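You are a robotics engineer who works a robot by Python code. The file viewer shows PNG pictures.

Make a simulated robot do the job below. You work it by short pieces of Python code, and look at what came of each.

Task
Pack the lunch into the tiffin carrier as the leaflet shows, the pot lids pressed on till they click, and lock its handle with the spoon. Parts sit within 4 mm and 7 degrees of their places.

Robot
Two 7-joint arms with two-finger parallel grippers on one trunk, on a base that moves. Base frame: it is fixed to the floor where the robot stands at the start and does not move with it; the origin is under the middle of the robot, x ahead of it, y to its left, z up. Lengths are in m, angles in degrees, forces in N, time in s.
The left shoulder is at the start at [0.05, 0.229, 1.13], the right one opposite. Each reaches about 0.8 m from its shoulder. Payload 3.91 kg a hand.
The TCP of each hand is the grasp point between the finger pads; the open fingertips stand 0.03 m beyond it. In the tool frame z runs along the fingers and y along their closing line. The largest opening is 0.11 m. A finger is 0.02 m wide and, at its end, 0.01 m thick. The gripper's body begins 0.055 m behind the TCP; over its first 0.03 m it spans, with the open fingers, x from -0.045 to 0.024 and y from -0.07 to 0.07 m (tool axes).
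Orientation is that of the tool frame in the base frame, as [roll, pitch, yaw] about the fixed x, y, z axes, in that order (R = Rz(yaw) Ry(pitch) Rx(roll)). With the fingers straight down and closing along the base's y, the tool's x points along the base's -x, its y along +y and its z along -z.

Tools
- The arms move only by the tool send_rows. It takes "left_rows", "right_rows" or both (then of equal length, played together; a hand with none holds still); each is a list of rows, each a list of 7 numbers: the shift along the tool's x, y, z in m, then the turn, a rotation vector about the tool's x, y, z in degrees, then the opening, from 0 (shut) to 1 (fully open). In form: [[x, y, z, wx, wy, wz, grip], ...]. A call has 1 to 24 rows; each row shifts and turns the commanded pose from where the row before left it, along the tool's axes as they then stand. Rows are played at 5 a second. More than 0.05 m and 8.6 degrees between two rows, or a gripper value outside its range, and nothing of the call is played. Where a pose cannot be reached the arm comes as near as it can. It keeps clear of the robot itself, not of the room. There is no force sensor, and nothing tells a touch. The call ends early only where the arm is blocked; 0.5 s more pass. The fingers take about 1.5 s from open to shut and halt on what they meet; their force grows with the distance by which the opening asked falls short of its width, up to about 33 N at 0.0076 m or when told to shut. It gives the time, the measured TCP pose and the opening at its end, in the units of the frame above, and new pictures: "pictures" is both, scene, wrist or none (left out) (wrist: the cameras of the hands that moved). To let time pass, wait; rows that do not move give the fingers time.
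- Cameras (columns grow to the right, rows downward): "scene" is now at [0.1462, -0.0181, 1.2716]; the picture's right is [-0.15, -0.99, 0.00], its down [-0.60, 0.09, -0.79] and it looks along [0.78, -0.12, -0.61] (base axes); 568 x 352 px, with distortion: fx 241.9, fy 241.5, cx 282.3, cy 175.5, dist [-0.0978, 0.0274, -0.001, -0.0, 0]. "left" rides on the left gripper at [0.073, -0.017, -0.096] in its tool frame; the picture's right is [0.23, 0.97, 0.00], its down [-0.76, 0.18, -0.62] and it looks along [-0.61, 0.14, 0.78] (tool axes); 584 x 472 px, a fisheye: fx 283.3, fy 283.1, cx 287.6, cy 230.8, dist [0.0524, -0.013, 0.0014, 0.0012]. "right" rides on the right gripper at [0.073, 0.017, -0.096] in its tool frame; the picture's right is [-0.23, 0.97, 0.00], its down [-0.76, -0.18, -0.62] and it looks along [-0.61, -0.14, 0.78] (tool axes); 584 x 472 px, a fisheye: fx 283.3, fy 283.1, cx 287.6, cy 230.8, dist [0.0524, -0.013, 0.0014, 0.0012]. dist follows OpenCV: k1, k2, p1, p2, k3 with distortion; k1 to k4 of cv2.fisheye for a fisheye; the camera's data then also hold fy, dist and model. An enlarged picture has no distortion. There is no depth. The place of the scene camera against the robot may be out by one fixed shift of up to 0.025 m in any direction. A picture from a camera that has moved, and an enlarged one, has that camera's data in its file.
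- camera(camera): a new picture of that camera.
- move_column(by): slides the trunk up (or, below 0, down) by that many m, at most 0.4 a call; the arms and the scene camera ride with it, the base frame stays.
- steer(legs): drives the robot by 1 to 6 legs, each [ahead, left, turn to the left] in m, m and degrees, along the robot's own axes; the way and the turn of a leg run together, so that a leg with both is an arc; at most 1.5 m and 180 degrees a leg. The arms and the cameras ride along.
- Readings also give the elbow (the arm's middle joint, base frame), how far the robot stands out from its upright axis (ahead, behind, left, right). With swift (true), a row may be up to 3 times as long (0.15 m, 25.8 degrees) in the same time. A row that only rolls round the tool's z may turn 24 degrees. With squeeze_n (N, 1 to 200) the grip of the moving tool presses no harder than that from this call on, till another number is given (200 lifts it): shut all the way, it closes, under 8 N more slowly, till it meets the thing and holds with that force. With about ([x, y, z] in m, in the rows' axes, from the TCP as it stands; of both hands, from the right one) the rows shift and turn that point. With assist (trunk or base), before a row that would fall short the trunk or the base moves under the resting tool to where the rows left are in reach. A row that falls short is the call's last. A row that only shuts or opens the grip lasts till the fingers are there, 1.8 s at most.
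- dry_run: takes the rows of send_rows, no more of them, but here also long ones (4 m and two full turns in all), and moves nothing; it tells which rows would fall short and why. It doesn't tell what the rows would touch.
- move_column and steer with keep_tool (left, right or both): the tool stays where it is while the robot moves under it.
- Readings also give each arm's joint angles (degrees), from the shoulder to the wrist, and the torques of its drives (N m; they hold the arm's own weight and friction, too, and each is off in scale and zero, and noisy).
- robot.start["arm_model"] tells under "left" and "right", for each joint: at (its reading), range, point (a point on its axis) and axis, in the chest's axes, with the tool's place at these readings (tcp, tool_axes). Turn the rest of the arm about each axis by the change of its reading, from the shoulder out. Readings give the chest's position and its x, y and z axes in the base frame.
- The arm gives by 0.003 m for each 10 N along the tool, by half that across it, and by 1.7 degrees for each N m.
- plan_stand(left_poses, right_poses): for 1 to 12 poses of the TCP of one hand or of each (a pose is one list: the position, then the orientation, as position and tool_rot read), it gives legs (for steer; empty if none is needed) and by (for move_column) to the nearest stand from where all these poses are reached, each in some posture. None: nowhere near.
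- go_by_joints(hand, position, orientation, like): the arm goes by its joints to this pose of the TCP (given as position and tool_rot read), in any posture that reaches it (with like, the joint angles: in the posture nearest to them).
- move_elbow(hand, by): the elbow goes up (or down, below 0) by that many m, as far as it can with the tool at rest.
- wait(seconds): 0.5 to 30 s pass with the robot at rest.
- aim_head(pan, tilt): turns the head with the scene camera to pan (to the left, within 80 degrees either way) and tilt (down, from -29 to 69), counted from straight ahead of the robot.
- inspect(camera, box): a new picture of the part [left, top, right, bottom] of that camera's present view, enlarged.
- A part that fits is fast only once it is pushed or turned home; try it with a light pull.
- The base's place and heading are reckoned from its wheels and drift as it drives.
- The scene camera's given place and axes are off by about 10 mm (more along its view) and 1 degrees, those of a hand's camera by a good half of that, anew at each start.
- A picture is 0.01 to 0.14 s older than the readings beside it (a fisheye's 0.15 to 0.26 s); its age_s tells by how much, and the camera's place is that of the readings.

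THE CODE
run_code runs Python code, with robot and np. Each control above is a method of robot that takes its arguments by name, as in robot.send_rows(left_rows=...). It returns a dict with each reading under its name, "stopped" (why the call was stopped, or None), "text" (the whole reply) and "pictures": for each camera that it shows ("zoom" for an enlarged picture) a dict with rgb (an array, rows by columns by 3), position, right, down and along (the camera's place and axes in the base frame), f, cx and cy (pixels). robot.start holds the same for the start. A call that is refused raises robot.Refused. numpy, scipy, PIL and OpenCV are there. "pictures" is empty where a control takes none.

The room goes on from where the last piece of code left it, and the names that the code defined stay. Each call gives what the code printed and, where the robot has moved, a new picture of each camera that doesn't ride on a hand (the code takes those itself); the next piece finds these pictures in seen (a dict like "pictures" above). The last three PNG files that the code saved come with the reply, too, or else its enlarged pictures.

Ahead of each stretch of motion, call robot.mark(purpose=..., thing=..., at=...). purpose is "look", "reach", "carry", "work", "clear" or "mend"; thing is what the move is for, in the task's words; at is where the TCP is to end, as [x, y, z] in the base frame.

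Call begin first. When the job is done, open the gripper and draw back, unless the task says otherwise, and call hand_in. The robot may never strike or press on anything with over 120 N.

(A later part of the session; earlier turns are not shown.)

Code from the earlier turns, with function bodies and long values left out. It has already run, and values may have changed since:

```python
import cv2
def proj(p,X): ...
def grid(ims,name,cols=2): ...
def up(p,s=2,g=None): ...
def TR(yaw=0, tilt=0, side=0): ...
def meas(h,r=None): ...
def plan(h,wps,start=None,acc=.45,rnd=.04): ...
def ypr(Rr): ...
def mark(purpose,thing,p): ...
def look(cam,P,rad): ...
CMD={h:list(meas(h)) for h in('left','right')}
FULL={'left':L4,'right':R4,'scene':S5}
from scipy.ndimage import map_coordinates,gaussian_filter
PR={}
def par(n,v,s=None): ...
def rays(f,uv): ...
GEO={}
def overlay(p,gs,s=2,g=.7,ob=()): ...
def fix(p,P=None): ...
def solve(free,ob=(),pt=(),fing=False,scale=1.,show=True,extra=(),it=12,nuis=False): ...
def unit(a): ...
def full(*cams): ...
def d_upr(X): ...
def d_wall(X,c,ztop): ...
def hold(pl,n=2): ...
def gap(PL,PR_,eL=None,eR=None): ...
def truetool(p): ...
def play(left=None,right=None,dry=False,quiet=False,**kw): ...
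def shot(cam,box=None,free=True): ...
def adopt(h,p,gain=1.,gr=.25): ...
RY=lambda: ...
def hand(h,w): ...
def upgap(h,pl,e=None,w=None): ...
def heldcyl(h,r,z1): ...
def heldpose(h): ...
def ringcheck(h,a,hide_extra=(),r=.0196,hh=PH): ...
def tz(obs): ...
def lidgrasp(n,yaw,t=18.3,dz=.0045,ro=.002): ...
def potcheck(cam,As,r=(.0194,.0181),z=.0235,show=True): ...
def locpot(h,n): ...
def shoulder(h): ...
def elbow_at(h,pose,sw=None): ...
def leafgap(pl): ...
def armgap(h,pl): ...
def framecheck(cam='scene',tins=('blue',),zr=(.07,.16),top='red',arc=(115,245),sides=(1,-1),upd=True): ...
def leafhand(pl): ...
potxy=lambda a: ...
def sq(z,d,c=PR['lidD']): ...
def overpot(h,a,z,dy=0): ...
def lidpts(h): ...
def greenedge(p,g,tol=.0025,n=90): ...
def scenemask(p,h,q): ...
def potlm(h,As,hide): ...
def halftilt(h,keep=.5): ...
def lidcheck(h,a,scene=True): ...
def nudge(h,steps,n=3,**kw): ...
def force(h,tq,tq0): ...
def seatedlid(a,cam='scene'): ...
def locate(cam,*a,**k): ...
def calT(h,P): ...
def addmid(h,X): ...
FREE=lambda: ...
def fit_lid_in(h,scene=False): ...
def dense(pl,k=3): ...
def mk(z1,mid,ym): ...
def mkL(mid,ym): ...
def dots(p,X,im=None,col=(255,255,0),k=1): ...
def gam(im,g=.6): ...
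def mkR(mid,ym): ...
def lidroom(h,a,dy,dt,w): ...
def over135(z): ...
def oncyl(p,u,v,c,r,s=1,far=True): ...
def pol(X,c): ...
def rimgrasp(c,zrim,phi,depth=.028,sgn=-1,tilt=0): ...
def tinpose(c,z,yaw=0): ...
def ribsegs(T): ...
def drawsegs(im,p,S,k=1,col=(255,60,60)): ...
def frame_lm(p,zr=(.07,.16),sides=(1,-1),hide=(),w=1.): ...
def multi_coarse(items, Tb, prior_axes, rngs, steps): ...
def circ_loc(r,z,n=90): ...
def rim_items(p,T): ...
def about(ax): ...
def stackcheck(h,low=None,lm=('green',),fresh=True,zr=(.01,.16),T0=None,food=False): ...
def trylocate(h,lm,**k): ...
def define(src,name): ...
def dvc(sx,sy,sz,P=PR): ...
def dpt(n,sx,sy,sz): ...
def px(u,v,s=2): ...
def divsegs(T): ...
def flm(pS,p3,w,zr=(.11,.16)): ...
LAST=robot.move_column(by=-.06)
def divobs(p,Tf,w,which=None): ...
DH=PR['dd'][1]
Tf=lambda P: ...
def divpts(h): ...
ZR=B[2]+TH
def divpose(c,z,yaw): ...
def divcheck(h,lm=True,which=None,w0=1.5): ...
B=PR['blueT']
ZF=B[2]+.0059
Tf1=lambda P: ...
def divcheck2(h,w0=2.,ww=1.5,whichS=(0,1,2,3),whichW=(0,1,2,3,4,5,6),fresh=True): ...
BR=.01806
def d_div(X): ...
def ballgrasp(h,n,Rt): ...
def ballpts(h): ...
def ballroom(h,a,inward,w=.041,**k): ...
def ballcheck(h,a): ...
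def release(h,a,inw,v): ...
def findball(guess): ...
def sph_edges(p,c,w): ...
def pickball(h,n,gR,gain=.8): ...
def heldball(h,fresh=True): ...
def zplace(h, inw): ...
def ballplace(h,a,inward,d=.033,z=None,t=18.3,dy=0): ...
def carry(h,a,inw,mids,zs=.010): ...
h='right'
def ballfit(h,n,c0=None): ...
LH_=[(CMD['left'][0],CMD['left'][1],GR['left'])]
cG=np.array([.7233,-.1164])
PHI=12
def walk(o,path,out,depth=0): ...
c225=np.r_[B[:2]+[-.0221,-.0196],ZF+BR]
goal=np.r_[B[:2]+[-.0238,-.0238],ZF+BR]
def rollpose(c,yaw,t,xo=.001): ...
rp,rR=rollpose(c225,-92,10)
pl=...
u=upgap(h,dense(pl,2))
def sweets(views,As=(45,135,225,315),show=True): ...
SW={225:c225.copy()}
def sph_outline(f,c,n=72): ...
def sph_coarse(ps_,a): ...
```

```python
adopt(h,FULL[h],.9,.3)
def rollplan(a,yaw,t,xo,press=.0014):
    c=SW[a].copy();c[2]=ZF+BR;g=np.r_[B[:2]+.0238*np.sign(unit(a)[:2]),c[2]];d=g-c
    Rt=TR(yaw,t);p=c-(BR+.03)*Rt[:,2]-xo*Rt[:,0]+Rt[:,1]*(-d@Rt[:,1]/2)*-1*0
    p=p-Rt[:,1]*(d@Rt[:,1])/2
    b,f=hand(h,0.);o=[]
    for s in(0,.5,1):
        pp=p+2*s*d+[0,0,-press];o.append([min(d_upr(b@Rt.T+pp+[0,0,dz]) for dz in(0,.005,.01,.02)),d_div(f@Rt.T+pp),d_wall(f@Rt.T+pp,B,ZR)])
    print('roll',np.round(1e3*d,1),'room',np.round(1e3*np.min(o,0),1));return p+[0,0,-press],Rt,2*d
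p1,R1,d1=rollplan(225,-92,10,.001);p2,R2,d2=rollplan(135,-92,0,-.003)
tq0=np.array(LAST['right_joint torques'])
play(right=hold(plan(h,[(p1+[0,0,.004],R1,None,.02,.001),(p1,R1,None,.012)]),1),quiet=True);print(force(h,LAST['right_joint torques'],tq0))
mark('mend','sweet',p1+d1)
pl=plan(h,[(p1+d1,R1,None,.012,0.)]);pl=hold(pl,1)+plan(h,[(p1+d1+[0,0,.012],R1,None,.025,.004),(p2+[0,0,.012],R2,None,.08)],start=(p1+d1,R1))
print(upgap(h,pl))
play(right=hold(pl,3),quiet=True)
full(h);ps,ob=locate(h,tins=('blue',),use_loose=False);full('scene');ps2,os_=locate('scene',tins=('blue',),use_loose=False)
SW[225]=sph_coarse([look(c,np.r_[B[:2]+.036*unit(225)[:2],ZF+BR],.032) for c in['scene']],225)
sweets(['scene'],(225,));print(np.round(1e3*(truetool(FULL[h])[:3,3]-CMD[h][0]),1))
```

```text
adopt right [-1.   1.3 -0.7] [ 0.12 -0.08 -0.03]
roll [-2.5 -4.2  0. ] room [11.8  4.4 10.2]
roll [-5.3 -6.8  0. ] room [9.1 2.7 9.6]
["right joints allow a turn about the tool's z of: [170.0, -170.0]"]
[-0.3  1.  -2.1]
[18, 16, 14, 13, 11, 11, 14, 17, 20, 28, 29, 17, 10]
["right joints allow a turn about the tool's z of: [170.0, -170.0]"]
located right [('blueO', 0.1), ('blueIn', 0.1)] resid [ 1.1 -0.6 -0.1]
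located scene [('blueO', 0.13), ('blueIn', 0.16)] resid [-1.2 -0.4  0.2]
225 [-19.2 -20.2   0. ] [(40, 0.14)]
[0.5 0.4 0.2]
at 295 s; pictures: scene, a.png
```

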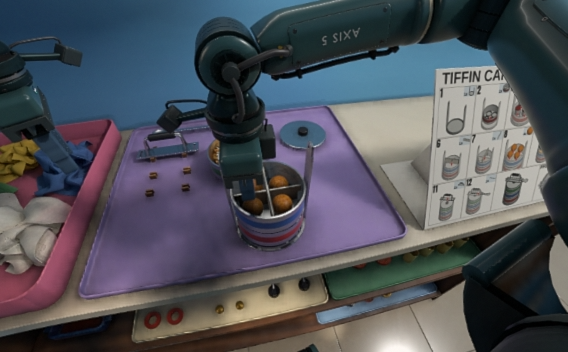

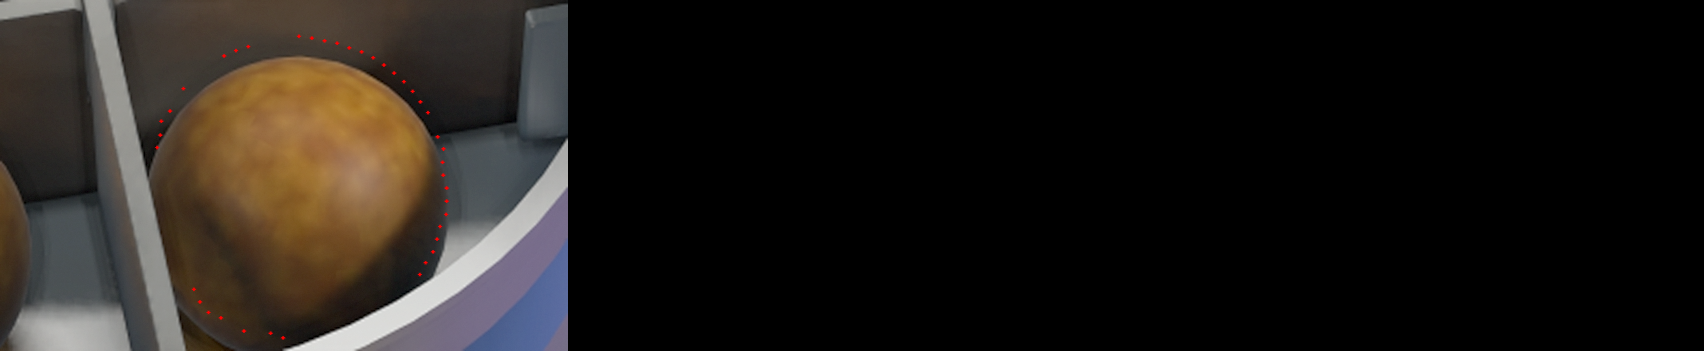

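```python
def sphdraw(p,cs,k=1):
    im=up(p,k,.7);f=fix(p)
    for c,col in zip(cs,((255,0,0),(0,255,0),(0,200,255))):
        for u,v_ in (sph_outline(f,c)[0]+.5)*k-.5: cv2.circle(im,(int(u*16),int(v_*16)),16,col,-1,cv2.LINE_AA,4)
    return im
cs=[np.r_[B[:2]+[-.0213,-.0196],ZF+BR],goal]
grid([sphdraw(look(c,goal,.028),cs) for c in('scene',h)],'a.png',2)
```

```text
at 295 s; pictures: a.png
```

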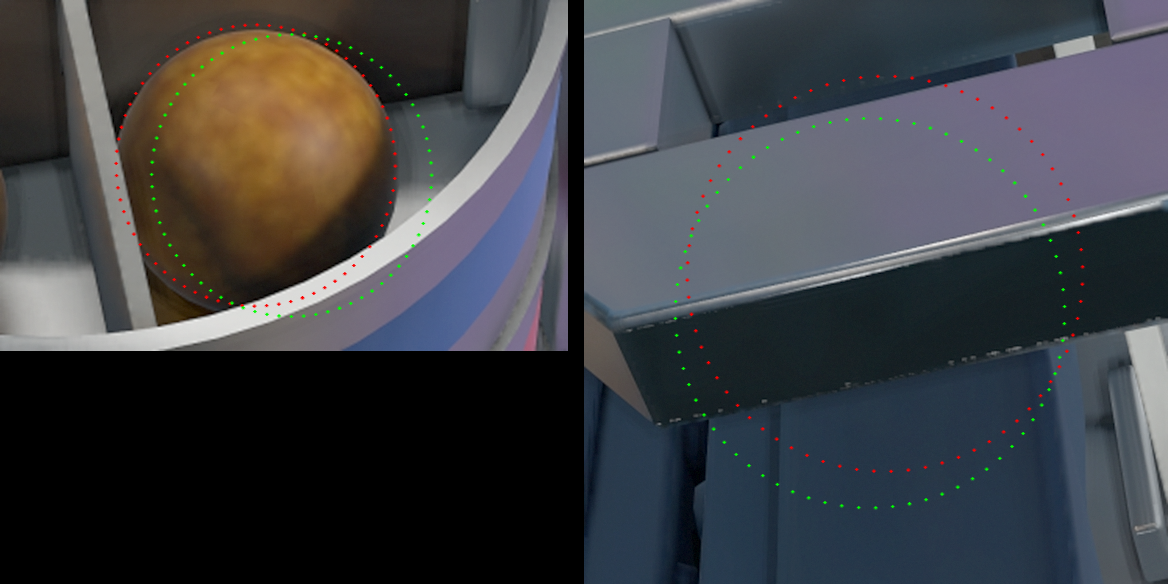

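```python
adopt(h,FULL[h],.9,.3)
SW[225]=cs[0].copy()
p2,R2,d2=rollplan(135,-92,0,-.003,press=0)
play(right=hold(plan(h,[(p2+[0,0,.002],R2,None,.02)]),1),quiet=True);tq0=np.array(LAST['right_joint torques']);z0=meas(h)[0][2]
play(right=hold(plan(h,[(p2+[0,0,-.003],R2,None,.012)]),3),quiet=True);print(force(h,LAST['right_joint torques'],tq0),np.round(1e3*(meas(h)[0][2]-z0),1))
full(h);ps,ob=locate(h,tins=('blue',),use_loose=False);print(np.round(1e3*(truetool(FULL[h])[:3,3]-CMD[h][0]),1))
full('scene');ps2,os_=locate('scene',tins=('blue',),use_loose=False)
g135=np.r_[B[:2]+[-.0238,.0238],ZF+BR]
grid([sphdraw(look(c,SW[135]+[0,0,.008],.025),[SW[135],g135],2) for c in('scene',)],'a.png',1)
```

```text
adopt right [0.5 0.4 0.2] [-0.01 -0.    0.01]
roll [-5.3 -6.8  0. ] room [9.1 2.8 9.6]
["right joints allow a turn about the tool's z of: [170.0, -170.0]"]
["right joints allow a turn about the tool's z of: [170.0, -170.0]"]
[-1.   0.3  0.6] -4.8
located right [('blueO', 0.13), ('blueIn', 0.15)] resid [ 0.1 -1.   0. ]
[-0.6 -0.9  0.4]
located scene [('blueO', 0.05), ('blueIn', 0.07)] resid [-1.2 -0.4 -0.2]
at 297 s; pictures: scene, a.png
```

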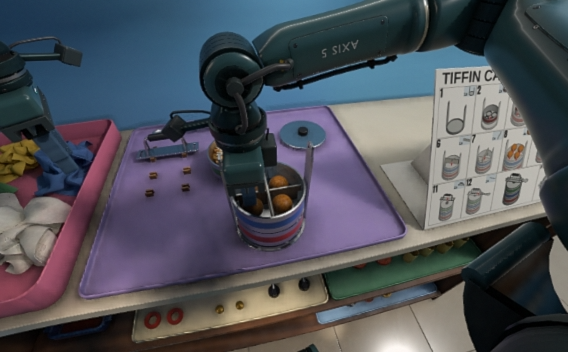

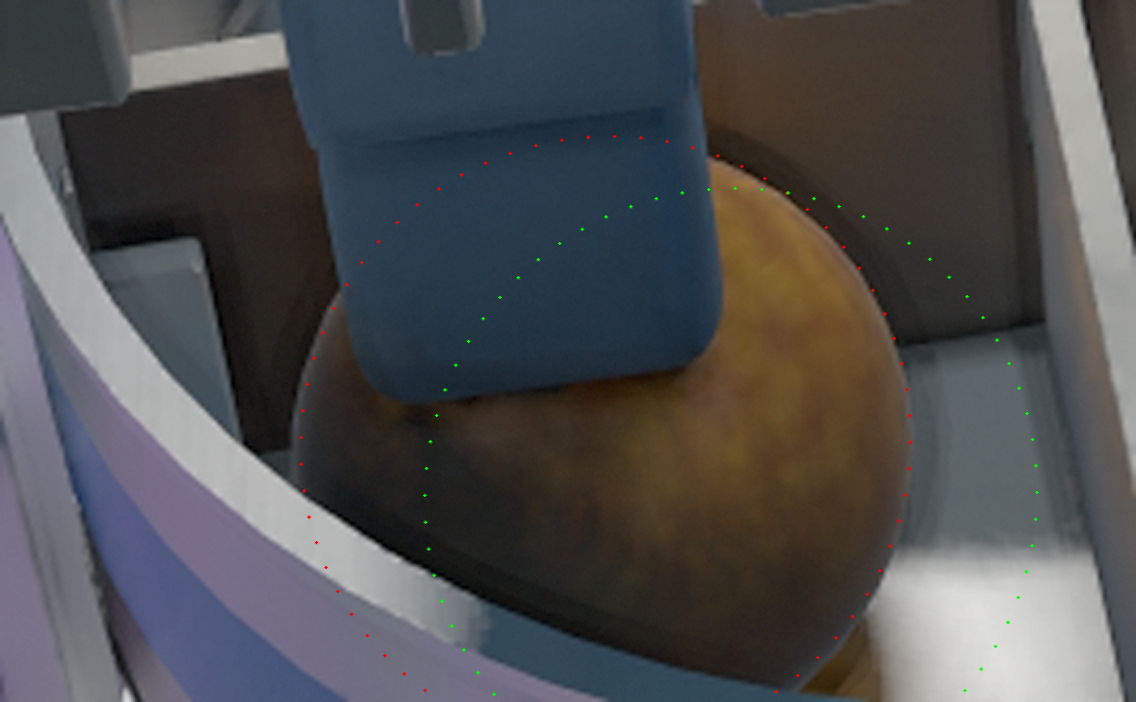

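```python
tq1=np.array(LAST['right_joint torques']);z0=meas(h)[0][2]
nudge(h,[([0,0,-.002],.01)],n=3,quiet=True);print(force(h,LAST['right_joint torques'],tq1),force(h,LAST['right_joint torques'],tq0),np.round(1e3*(meas(h)[0][2]-z0),1))
full(h);ps,ob=locate(h,tins=('blue',),use_loose=False);Tt=truetool(FULL[h]);print(np.round(1e3*(Tt[:3,3]-CMD[h][0]),1),'tip above floor',1e3*(Tt[2,3]-.03-ZF))
full('scene');ps2,os_=locate('scene',tins=('blue',),use_loose=False)
grid([sphdraw(look(c,SW[135]+[0,0,.008],.025),[SW[135],g135],2) for c in('scene',)],'a.png',1)
```

```text
["right joints allow a turn about the tool's z of: [170.0, -170.0]"]
[ 0.3  0.5 -3.7] [-0.8  0.8 -3.1] -0.2
located right [('blueO', 0.11), ('blueIn', 0.12)] resid [ 0.1 -0.9  0.6]
[-0.6 -0.8  2.1] tip above floor 33.18474685539885
located scene [('blueO', 0.06), ('blueIn', 0.08)] resid [-1.2 -0.5 -0.3]
at 298 s; pictures: scene, a.png
```

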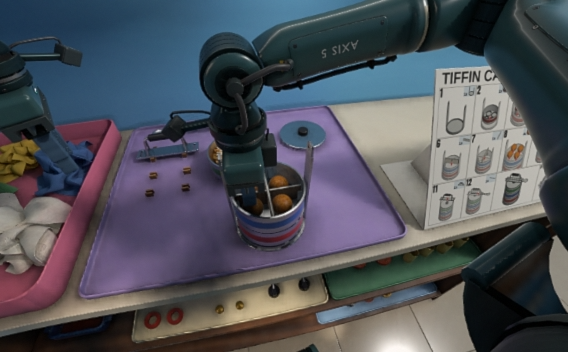

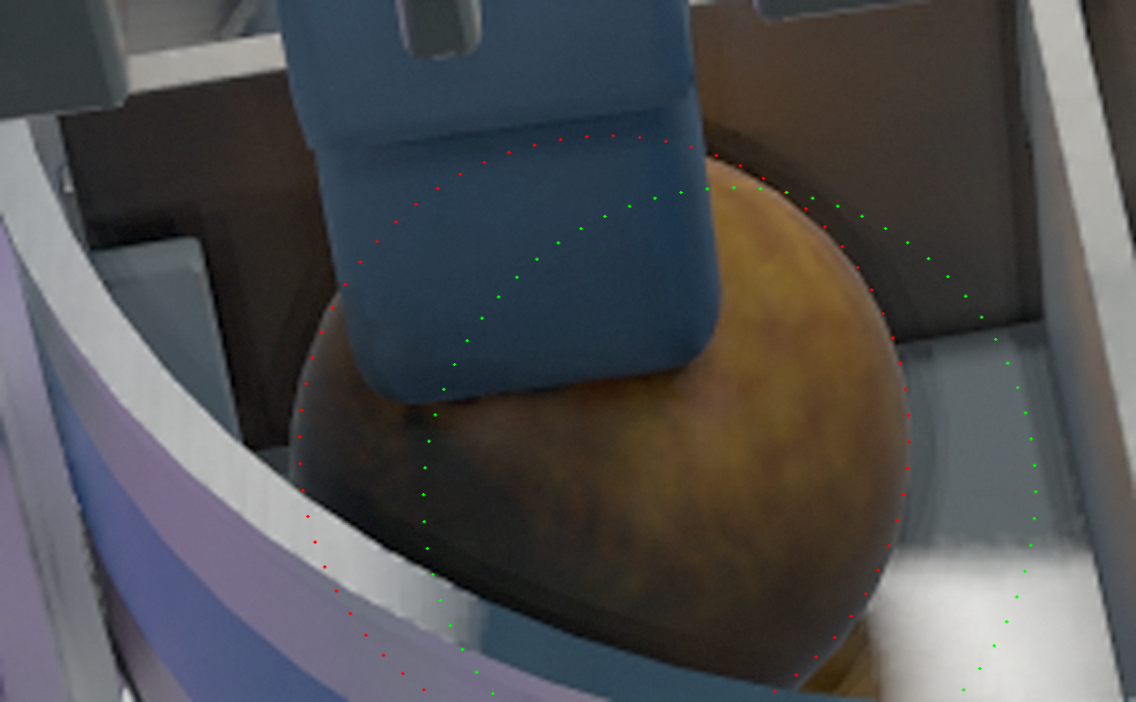

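```python
mark('mend','sweet',CMD[h][0]+d2)
nudge(h,[(d2/2,.012)],n=3,quiet=True);print(force(h,LAST['right_joint torques'],tq1))
full(h);ps,ob=locate(h,tins=('blue',),use_loose=False);Tt=truetool(FULL[h]);print(np.round(1e3*(Tt[:3,3]-CMD[h][0]),1),'tip above floor',1e3*(Tt[2,3]-.03-ZF))
full('scene');ps2,os_=locate('scene',tins=('blue',),use_loose=False)
grid([sphdraw(look(c,SW[135]+[0,0,.004],.028),[SW[135],g135],2) for c in('scene',)],'a.png',1)
```

```text
["right joints allow a turn about the tool's z of: [180.0, -170.0]"]
[-0.6 -0.3 -5.3]
located right [('blueO', 0.19), ('blueIn', 0.11)] resid [ 0.4 -0.3  1.2]
[-0.1 -0.1  2.9] tip above floor 34.025257459261326
located scene [('blueO', 0.07), ('blueIn', 0.06)] resid [-1.  -0.5 -0.4]
at 300 s; pictures: scene, a.png
```

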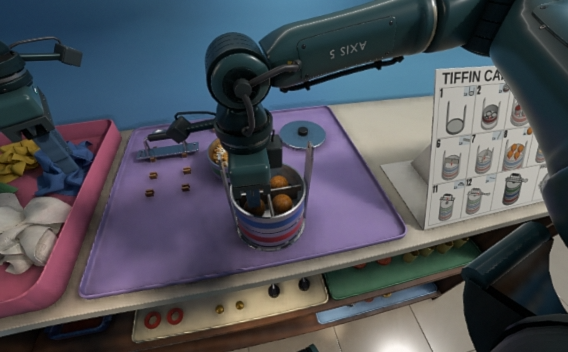

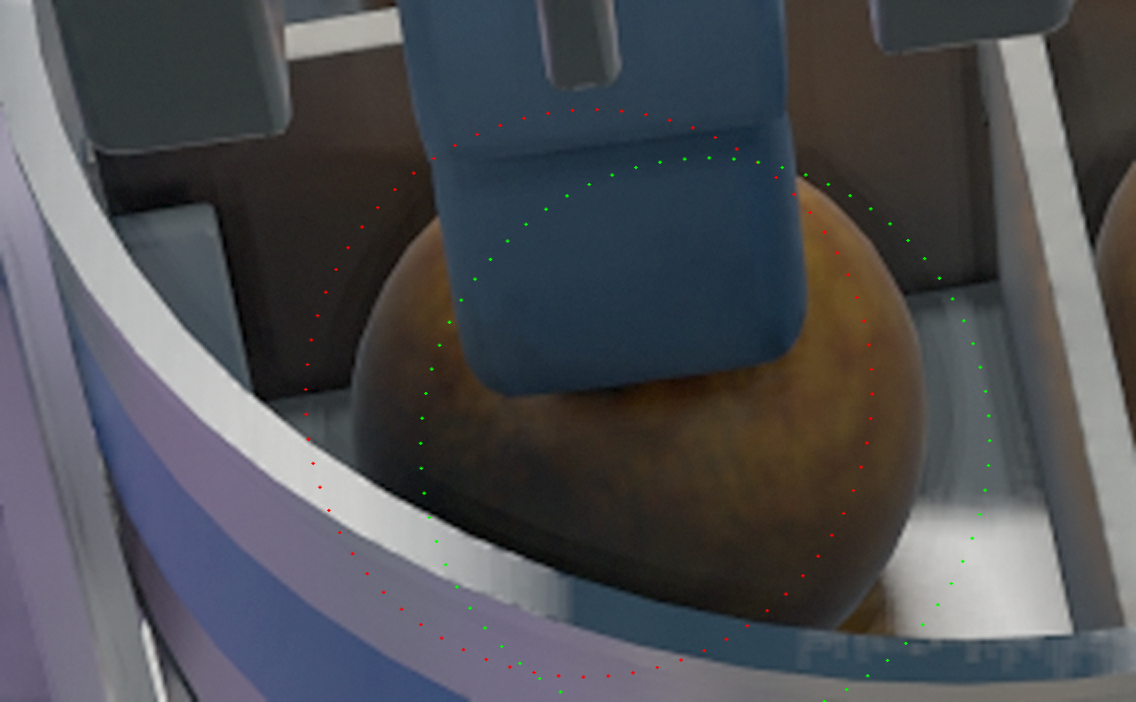

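```python
nudge(h,[(d2/2*1.1,.012)],n=3,quiet=True);print(force(h,LAST['right_joint torques'],tq1))
full(h);ps,ob=locate(h,tins=('blue',),use_loose=False);Tt=truetool(FULL[h]);print(np.round(1e3*(Tt[:3,3]-CMD[h][0]),1),'tip above floor',1e3*(Tt[2,3]-.03-ZF))
full('scene');ps2,os_=locate('scene',tins=('blue',),use_loose=False)
grid([sphdraw(look(c,g135+[0,0,.004],.028),[SW[135],g135],2) for c in('scene',)],'a.png',1)
```

```text
["right joints allow a turn about the tool's z of: [180.0, -170.0]"]
[-0.2  0.9 -6.5]
located right [('blueO', 0.12), ('blueIn', 0.16)] resid [ 1.2 -0.4 -0.6]
[-0.8 -1.5  3.4] tip above floor 34.48795209079258
located scene [('blueO', 0.08), ('blueIn', 0.06)] resid [-0.9 -0.5 -0.5]
at 301 s; pictures: scene, a.png
```

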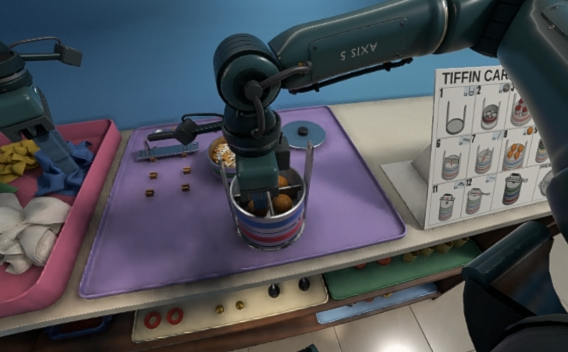

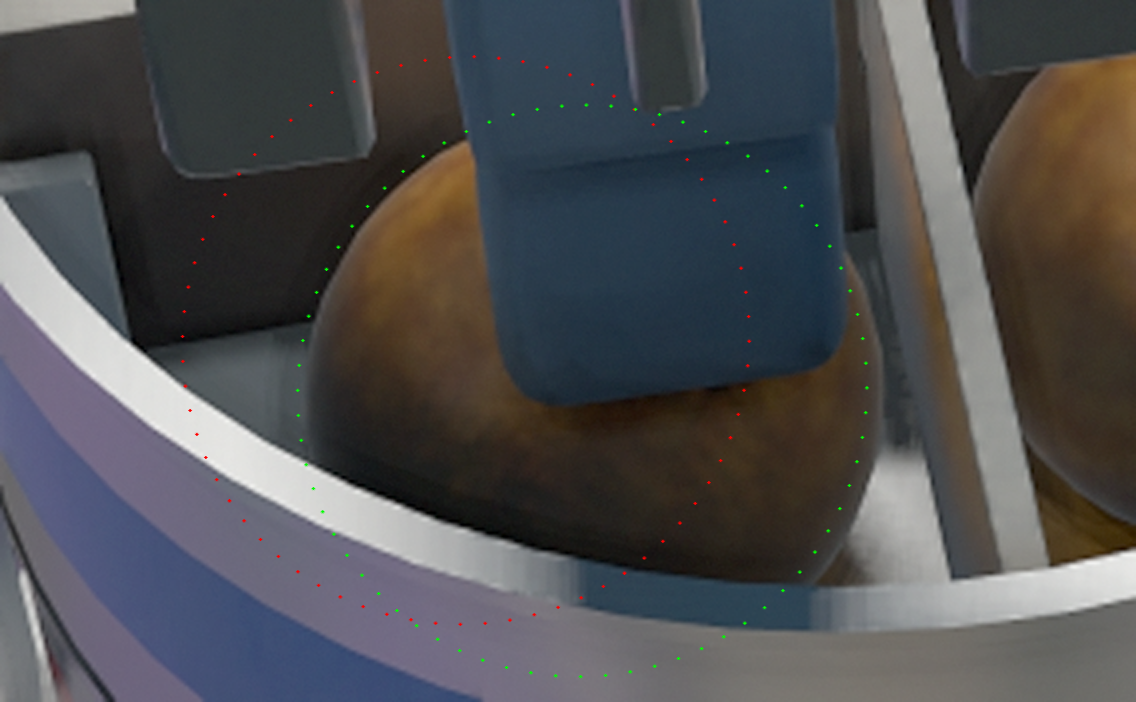

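```python
p0,R0=CMD[h]
p1,R1,d1=rollplan(225,-92,8,.000,press=.0045)
pl=plan(h,[(p0+[0,0,.006],R0,None,.01,.001),(p0+[0,0,.017],R0,None,.04,.004),(p1+[0,0,.014],R1,None,.08,.004),(p1+[0,0,.008],R1,None,.03)])
print(upgap(h,pl),[int(1e3*d_div(hand(h,0)[1]@q[1].T+q[0])) for q in pl])
play(right=hold(pl,3),quiet=True)
full(h);ps,ob=locate(h,tins=('blue',),use_loose=False);full('scene');ps2,os_=locate('scene',tins=('blue',),use_loose=False)
SW[135]=sph_coarse([look(c,np.r_[B[:2]+.036*unit(135)[:2],ZF+BR],.032) for c in[h,'scene']],135);print(np.round(1e3*(SW[135][:2]-B[:2]),1))
sweets([h,'scene'],(135,),False);print(np.round(1e3*(truetool(FULL[h])[:3,3]-CMD[h][0]),1))
grid([sphdraw(look(c,g135,.028),[SW[135],g135],1) for c in('scene',h)],'a.png',2)
```

```text
roll [-2.5 -4.2  0. ] room [ 7.9  3.8 10.5]
[23, 23, 23, 23, 26, 32, 26, 21, 18] [7, 7, 7, 9, 12, 10, 8, 8, 4]
["right joints allow a turn about the tool's z of: [170.0, -170.0]"]
located right [('blueO', 0.13), ('blueIn', 0.13)] resid [ 0.  -1.5  0.3]
located scene [('blueO', 0.12), ('blueIn', 0.14)] resid [-1.2 -0.3  0.1]
[-24.   19.5]
135 [-24.4  20.3  -0.1] [(72, 0.26), (47, 0.27)]
[-0.3 -2.5  1.1]
at 304 s; pictures: scene, a.png
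```

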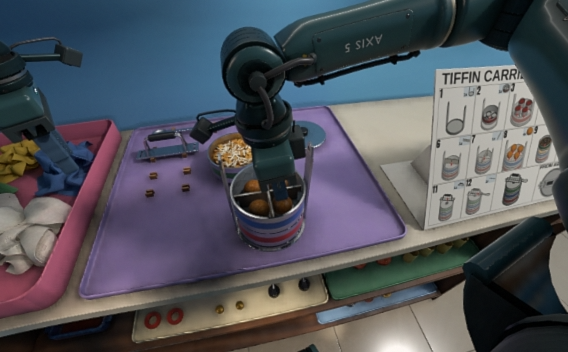

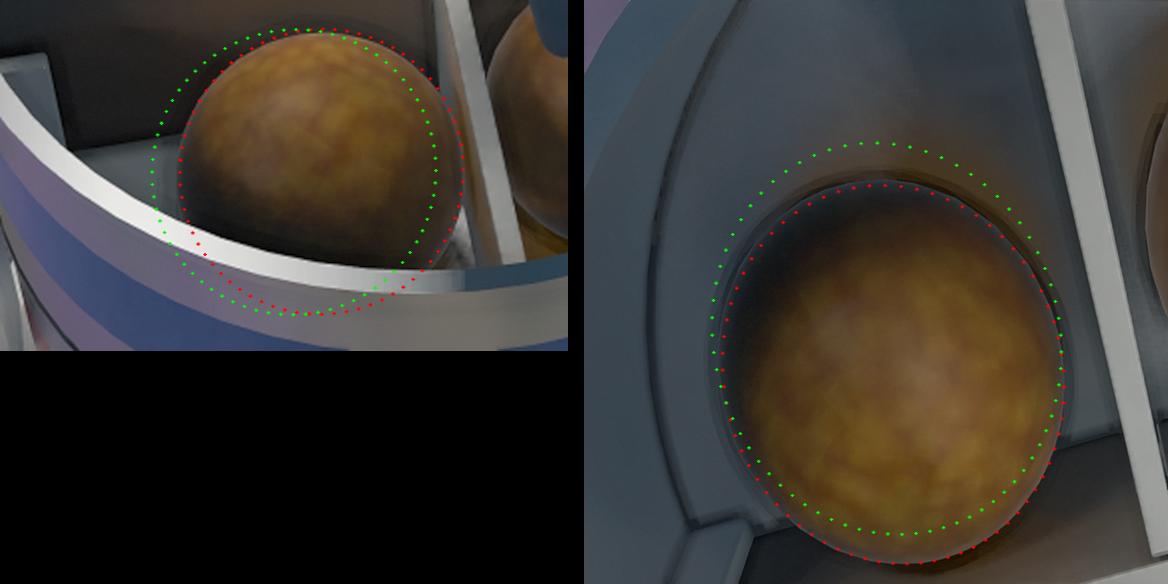

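```python
adopt(h,FULL[h],.9,.3)
SW[225]=np.r_[B[:2]+[-.0217,-.0196],ZF+BR]
p1,R1,d1=rollplan(225,-92,8,.000,press=.0042)
mark('mend','sweet',p1+d1)
play(right=hold(plan(h,[(p1+[0,0,.004],R1,None,.02,.001),(p1,R1,None,.012)]),1),quiet=True)
pl=hold(plan(h,[(p1+d1*1.05,R1,None,.012,0.)]),1);pl+=plan(h,[(p1+d1*1.05+[0,0,.006],R1,None,.01,.001),(p1+d1*1.05+[0,.004,.03],R1,None,.06)],start=pl[-1][:2])
print(upgap(h,pl),[int(1e3*d_div(hand(h,0)[1]@q[1].T+q[0])) for q in pl])
play(right=hold(pl,3),quiet=True)
full(h);ps,ob=locate(h,tins=('blue',),use_loose=False);full('scene');ps2,os_=locate('scene',tins=('blue',),use_loose=False)
SW[225]=sph_coarse([look(c,np.r_[B[:2]+.036*unit(225)[:2],ZF+BR],.032) for c in[h,'scene']],225);print(np.round(1e3*(SW[225][:2]-B[:2]),1))
sweets([h,'scene'],(225,),False)
grid([sphdraw(look(c,goal,.028),[SW[225],goal],1) for c in('scene',h)]+[up(look(h,np.r_[B[:2],.95],.07),1,.7)],'a.png',3)
```

```text
adopt right [-0.3 -2.5  1.1] [0.23 0.1  0.11]
roll [-2.1 -4.2  0. ] room [ 8.   3.8 10.6]
["right joints allow a turn about the tool's z of: [170.0, -170.0]"]
[14, 12, 11, 9, 7, 7, 7, 8, 9, 13, 23, 32] [5, 7, 9, 10, 12, 12, 12, 12, 12, 13, 18, 25]
["right joints allow a turn about the tool's z of: [170.0, -170.0]"]
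located right [('blueO', 0.09), ('blueIn', 0.1)] resid [ 1.   0.2 -0.3]
located scene [('blueO', 0.08), ('blueIn', 0.09)] resid [-1.  -0.5 -0.2]
[-21.  -20.5]
225 [-21.5 -20.3  -0.4] [(40, 0.19), (43, 0.2)]
at 308 s; pictures: scene, a.png
```

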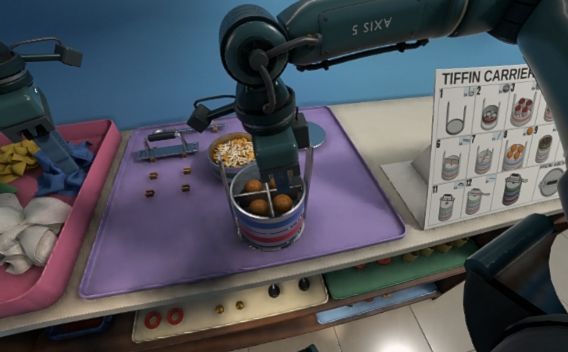

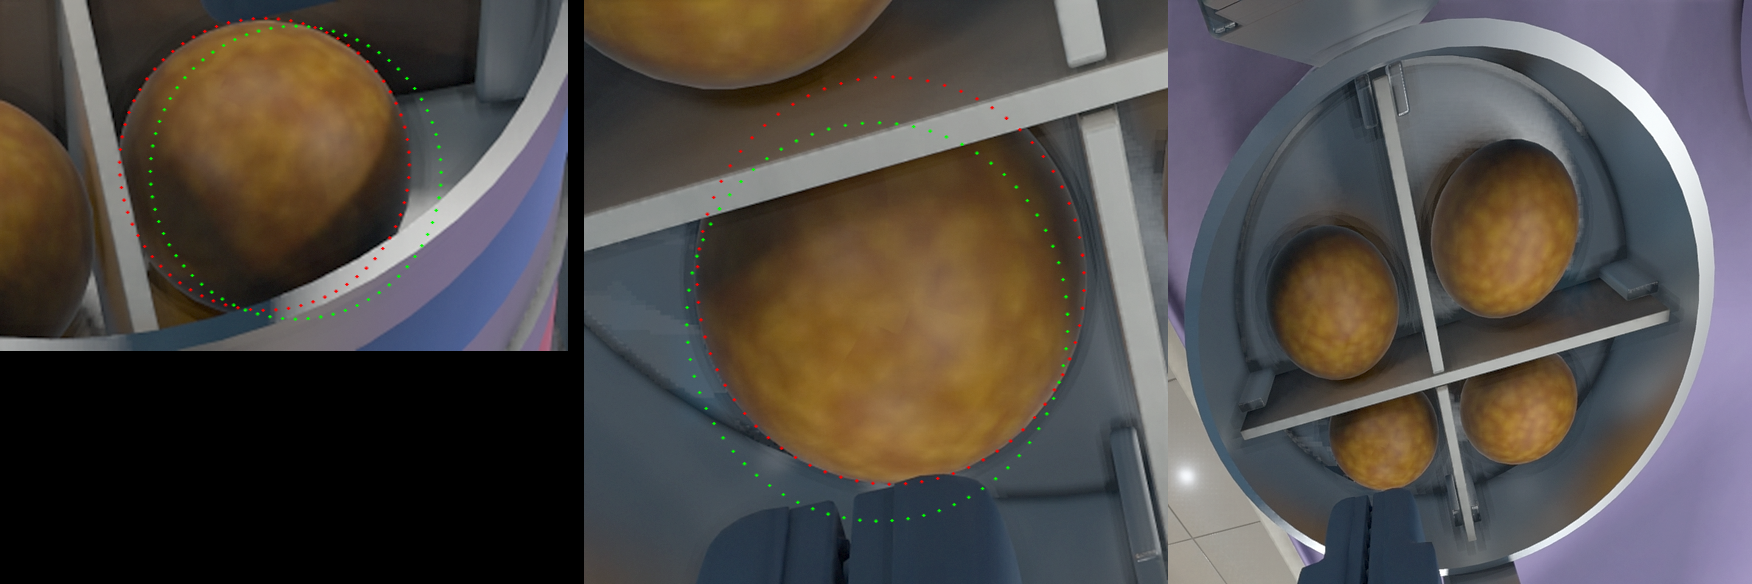

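```python
L8=shot('scene',[485,125,545,178]);grid([up(L8,2,.8)],'a.png',1)
```

```text
at 308 s; pictures: a.png
```

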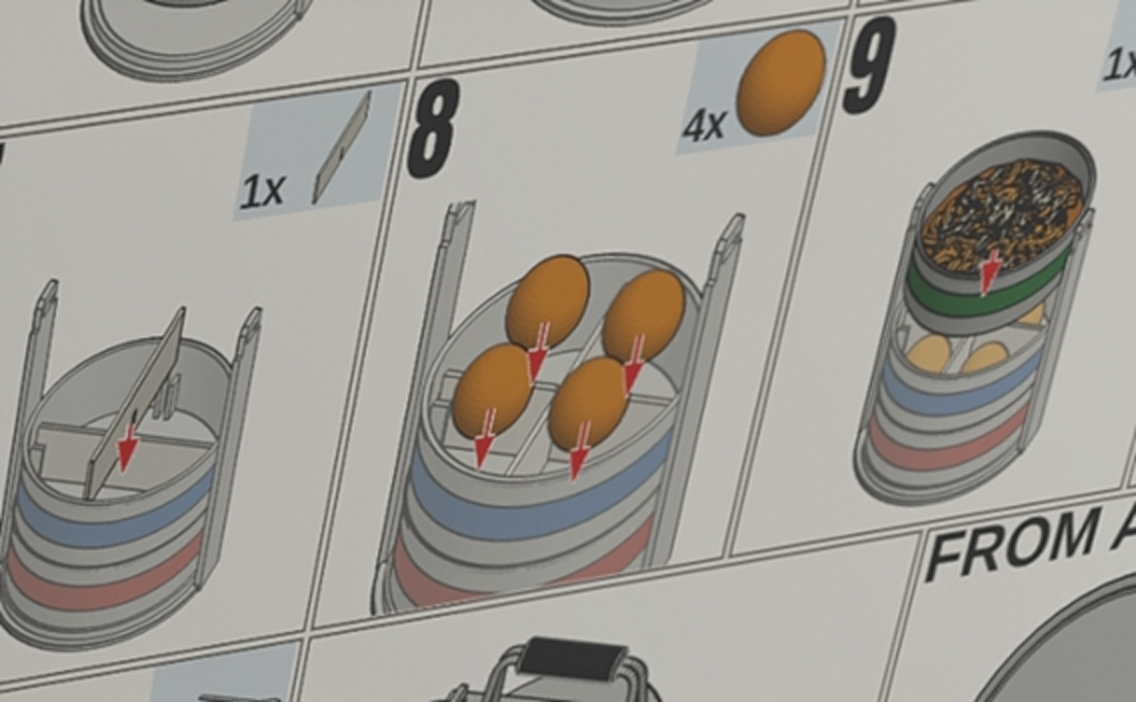

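```python
im=up(L8,2,.8);src=np.float32([[413,77],[848,13],[730,555],[308,632]]);Hm=cv2.getPerspectiveTransform(src,np.float32([[0,0],[1000,0],[1000,1100],[0,1100]]))
Rr=cv2.warpPerspective(im,Hm,(1000,1100),flags=cv2.INTER_CUBIC);a=Rr.astype(float)
m=((a[...,0]>a[...,2]+45)&(a[...,1]>a[...,2]+12)).astype(np.uint8);m=cv2.morphologyEx(m,cv2.MORPH_OPEN,np.ones((5,5),np.uint8))
cs_,_=cv2.findContours(m,cv2.RETR_EXTERNAL,cv2.CHAIN_APPROX_NONE)
for c_ in cs_:
    if cv2.contourArea(c_)>5000: hull=cv2.convexHull(c_);print(cv2.boundingRect(c_),np.round(np.r_[cv2.fitEllipse(hull)[0],cv2.fitEllipse(hull)[1],cv2.fitEllipse(hull)[2]],1))
grid([Rr],'a.png',1)
```

```text
(243, 567, 181, 182) [333.6 658.7 181.6 186.7 171. ]
(481, 465, 271, 348) [615.9 638.6 224.7 375.5  27.9]
(331, 404, 182, 181) [421.7 495.6 180.7 185.6 136.8]
(778, 20, 194, 199) [874.1 119.2 194.8 200.3   7. ]
at 308 s; pictures: a.png
```

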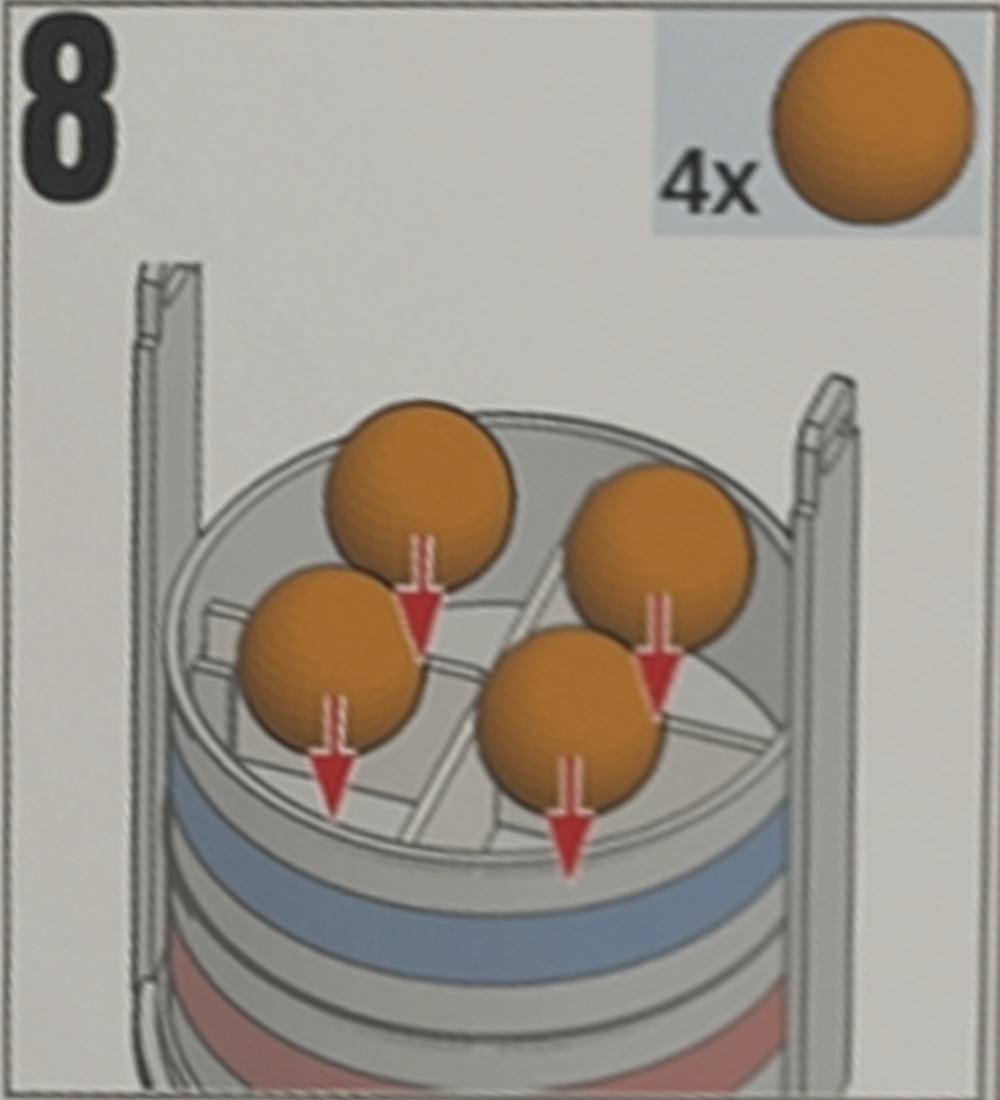

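```python
GOAL={a:np.r_[B[:2]+.02445*np.sign(unit(a)[:2]),ZF+BR] for a in(45,135,225,315)}
adopt(h,FULL[h],.9,.3)
def topcontact(a,yaw,t,xo,press): 
    Rt=TR(yaw,t);c=np.r_[SW[a][:2],ZF+.0167];return c-(.0167+.03)*Rt[:,2]-xo*Rt[:,0]+[0,0,-press],Rt
p1,R1=topcontact(225,-90,5,.002,.0028);b,f=hand(h,0.)
for dt in(0,.0085,-.003): print([round(1e3*x,1) for x in(d_upr(b@R1.T+p1+[0,dt,.0025]),d_div(f@R1.T+p1+[0,dt,.0025]))])
mark('mend','sweet',p1)
play(right=hold(plan(h,[(p1+[0,0,.007],R1,None,.05,.002),(p1,R1,None,.015)]),1),quiet=True);tq1=np.array(LAST['right_joint torques'])
nudge(h,[([0,.0085,0],.012)],n=3,quiet=True);print(force(h,LAST['right_joint torques'],tq1))
full(h);ps,ob=locate(h,tins=('blue',),use_loose=False);Tt=truetool(FULL[h]);print(np.round(1e3*(Tt[:3,3]-CMD[h][0]),1))
full('scene');ps2,os_=locate('scene',tins=('blue',),use_loose=False)
grid([sphdraw(look(c,GOAL[225],.028),[SW[225],GOAL[225]],1) for c in('scene',h)],'a.png',2)
```

```text
adopt right [ 1.2 -0.4 -0.2] [-0.13  0.07  0.14]
[np.float64(8.3), np.float64(8.3)]
[np.float64(16.8), np.float64(0.0)]
[np.float64(5.3), np.float64(9.0)]
["right joints allow a turn about the tool's z of: [170.0, -170.0]"]
["right joints allow a turn about the tool's z of: [170.0, -170.0]"]
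[-1.3  1.4  6.9]
located right [('blueO', 0.13), ('blueIn', 0.11)] resid [0.4 0.4 0.6]
[-1.2  1.3  1.5]
located scene [('blueO', 0.08), ('blueIn', 0.05)] resid [-0.9 -0.6 -0.6]
at 311 s; pictures: scene, a.png
```

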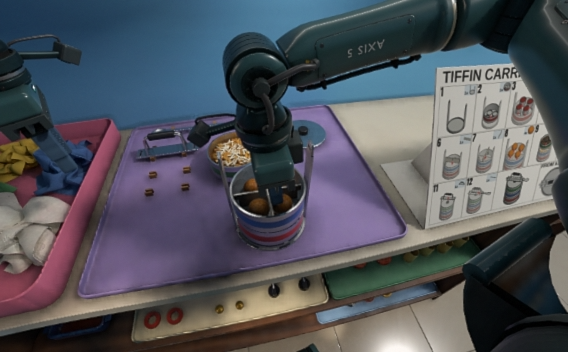

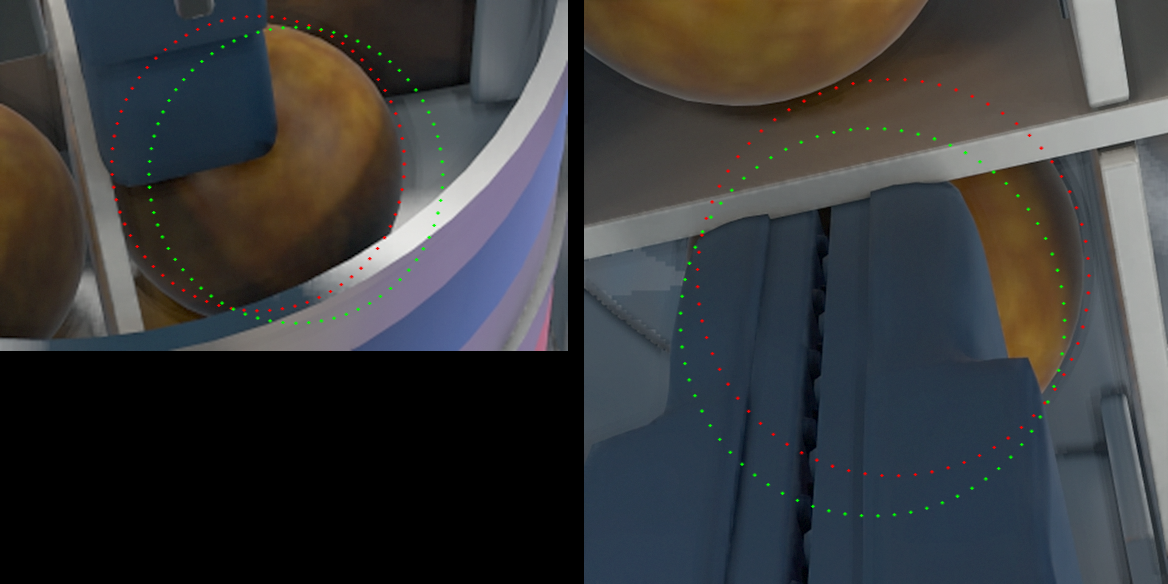

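```python
p0,R0=CMD[h];q=p0+[0,-.0105,-.0005]
pl=hold(plan(h,[(q,R0,None,.012,0.)]),1);pl+=plan(h,[(q+[0,0,.006],R0,None,.01,.001),(q+[0,.006,.03],R0,None,.06)],start=(q,R0))
play(right=hold(pl,3),quiet=True)
full(h);ps,ob=locate(h,tins=('blue',),use_loose=False);full('scene');ps2,os_=locate('scene',tins=('blue',),use_loose=False)
SW[225]=sph_coarse([look(c,np.r_[B[:2]+.036*unit(225)[:2],ZF+BR],.032) for c in[h,'scene']],225);print(np.round(1e3*(SW[225][:2]-B[:2]),1))
sweets([h,'scene'],(225,135),False)
grid([sphdraw(look(c,goal,.028),[SW[225],GOAL[225]],1) for c in('scene',h)]+[up(look(h,np.r_[B[:2],.95],.07),1,.7)],'a.png',3)
```

```text
["right joints allow a turn about the tool's z of: [170.0, -170.0]"]
located right [('blueO', 0.11), ('blueIn', 0.13)] resid [ 0.1 -0.  -0.1]
located scene [('blueO', 0.07), ('blueIn', 0.06)] resid [-1.  -0.6 -0.5]
[-21. -21.]
225 [-21.3 -20.8  -0.4] [(29, 0.38), (43, 0.23)]
135 [-24.5  20.5   0.1] [(72, 0.36), (46, 0.21)]
at 314 s; pictures: scene, a.png
```

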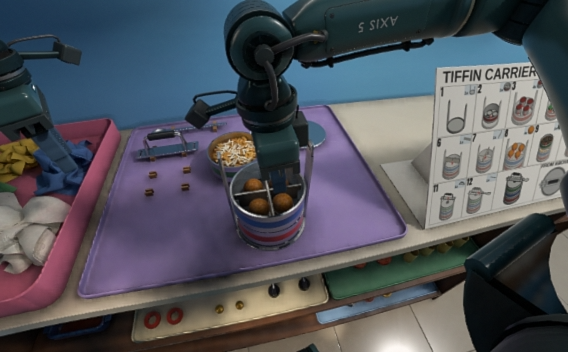

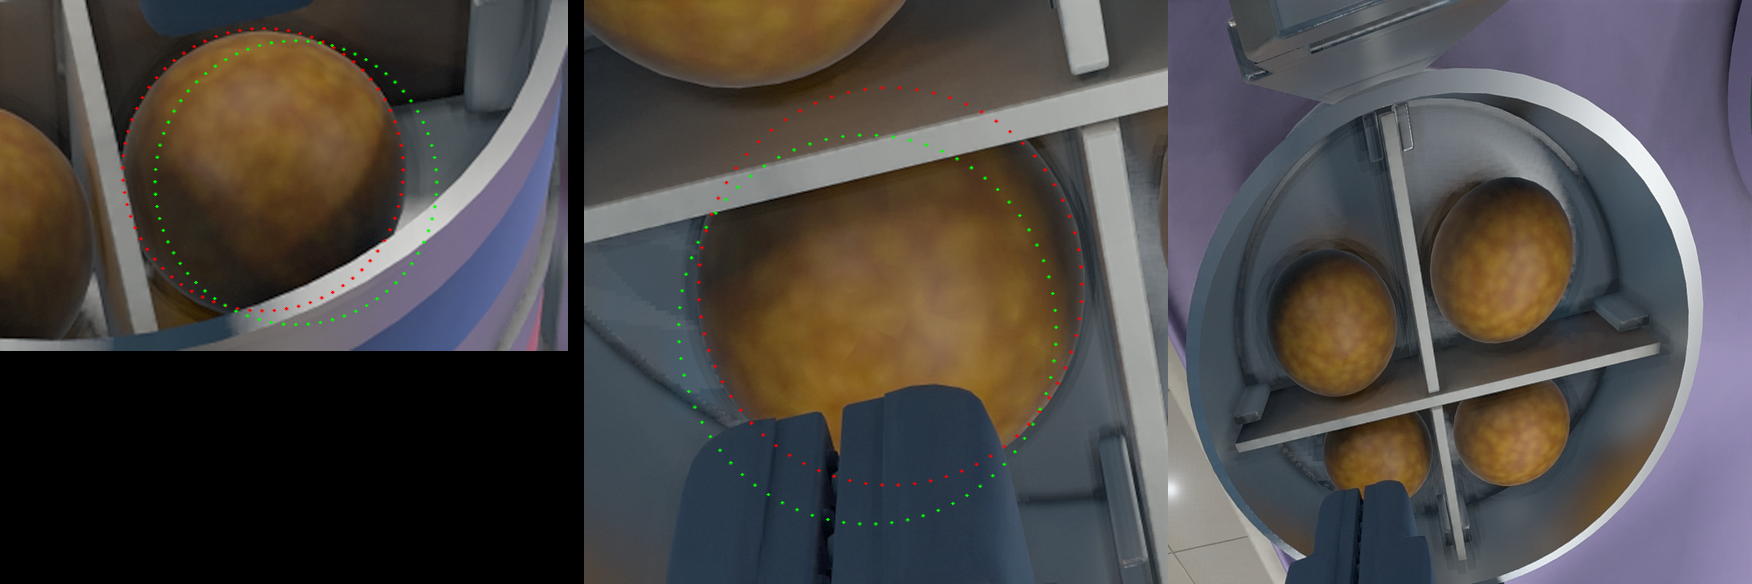

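```python
adopt(h,FULL[h],.5,.2)
gp,gR=rimgrasp(cG,.9175,PHI,depth=.0145)
p0,R0=CMD[h]
pl=plan(h,[(p0+[.01,.005,.03],R0,.003,.15,.02),(np.array([.63,-.165,1.05]),TR(-86,3),.008,.22,.04),(np.r_[gp[:2]+[-.02,-.01],1.02],TR(-80,0),.014,.22,.05),(gp+[0,0,.024],gR,.014,.15)])
u=upgap(h,dense(pl,2));print(u);assert min(u)>=10
mark('reach','green tin',gp)
play(right=hold(pl,3),squeeze_n=200)
ps,ob=locate(h,tins=('green',),use_loose=False)
print(np.round(1e3*(truetool(FULL[h])[:3,3]-CMD[h][0]),1))
adopt(h,FULL[h],.8,.25);tq0=np.array(LAST['right_joint torques'])
play(right=hold(plan(h,[(gp+[0,0,.012],gR,.012,.05,.003),(gp,gR,.011,.025)]),3),quiet=True);print(force(h,LAST['right_joint torques'],tq0))
ps,ob=locate(h,tins=('green',),use_loose=False)
Tt=truetool(FULL[h]);print(np.round(1e3*(Tt[:3,3]-gp),1),pol(Tt[:3,3],cG),ypr(Tt[:3,:3]))
grid([FULL[h]['rgb'],overlay(ps[0][0],ps[0][1],1,ob=ob),up(look('scene',gp+[0,0,-.025],.03),1,.8)],'a.png',3)
```

```text
adopt right [-0.8  1.   0.2] [-0.07  0.03  0.06]
[41, 43, 45, 47, 49, 57, 65, 66, 71, 79, 91, 105, 120, 130, 141, 147, 152, 156, 157, 159, 160]
["right joints allow a turn about the tool's z of: [230.0, -110.0]"]
right [ 0.7847 -0.1027  0.9576] [-78.2   0.2  -0.1] err mm [0.4 0.8 0.6] deg [-0.18 -0.14 -0.2 ] open 0.014 q [91.2, 12.8, -102.3, 42.5, -80.5, 82.9, -58.6] elb [ 0.5557 -0.2906  1.1815]
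located right [('green', 0.08), ('greenI', 0.06)] resid [ 0.4  0.5 -0.2]
[ 0.7  1.  -0.1]
adopt right [ 0.7  1.  -0.1] [-0.07 -0.15 -0.21]
["right joints allow a turn about the tool's z of: [230.0, -110.0]"]
[-1.   0.9 -4.5]
located right [('green', 0.1), ('greenI', 0.12)] resid [-0.3  0.4  0.8]
[-1.2  0.5  2. ] [61.3 12.7 69.2] [-77.79   0.1   -0.16]
at 318 s; pictures: scene, a.png
```

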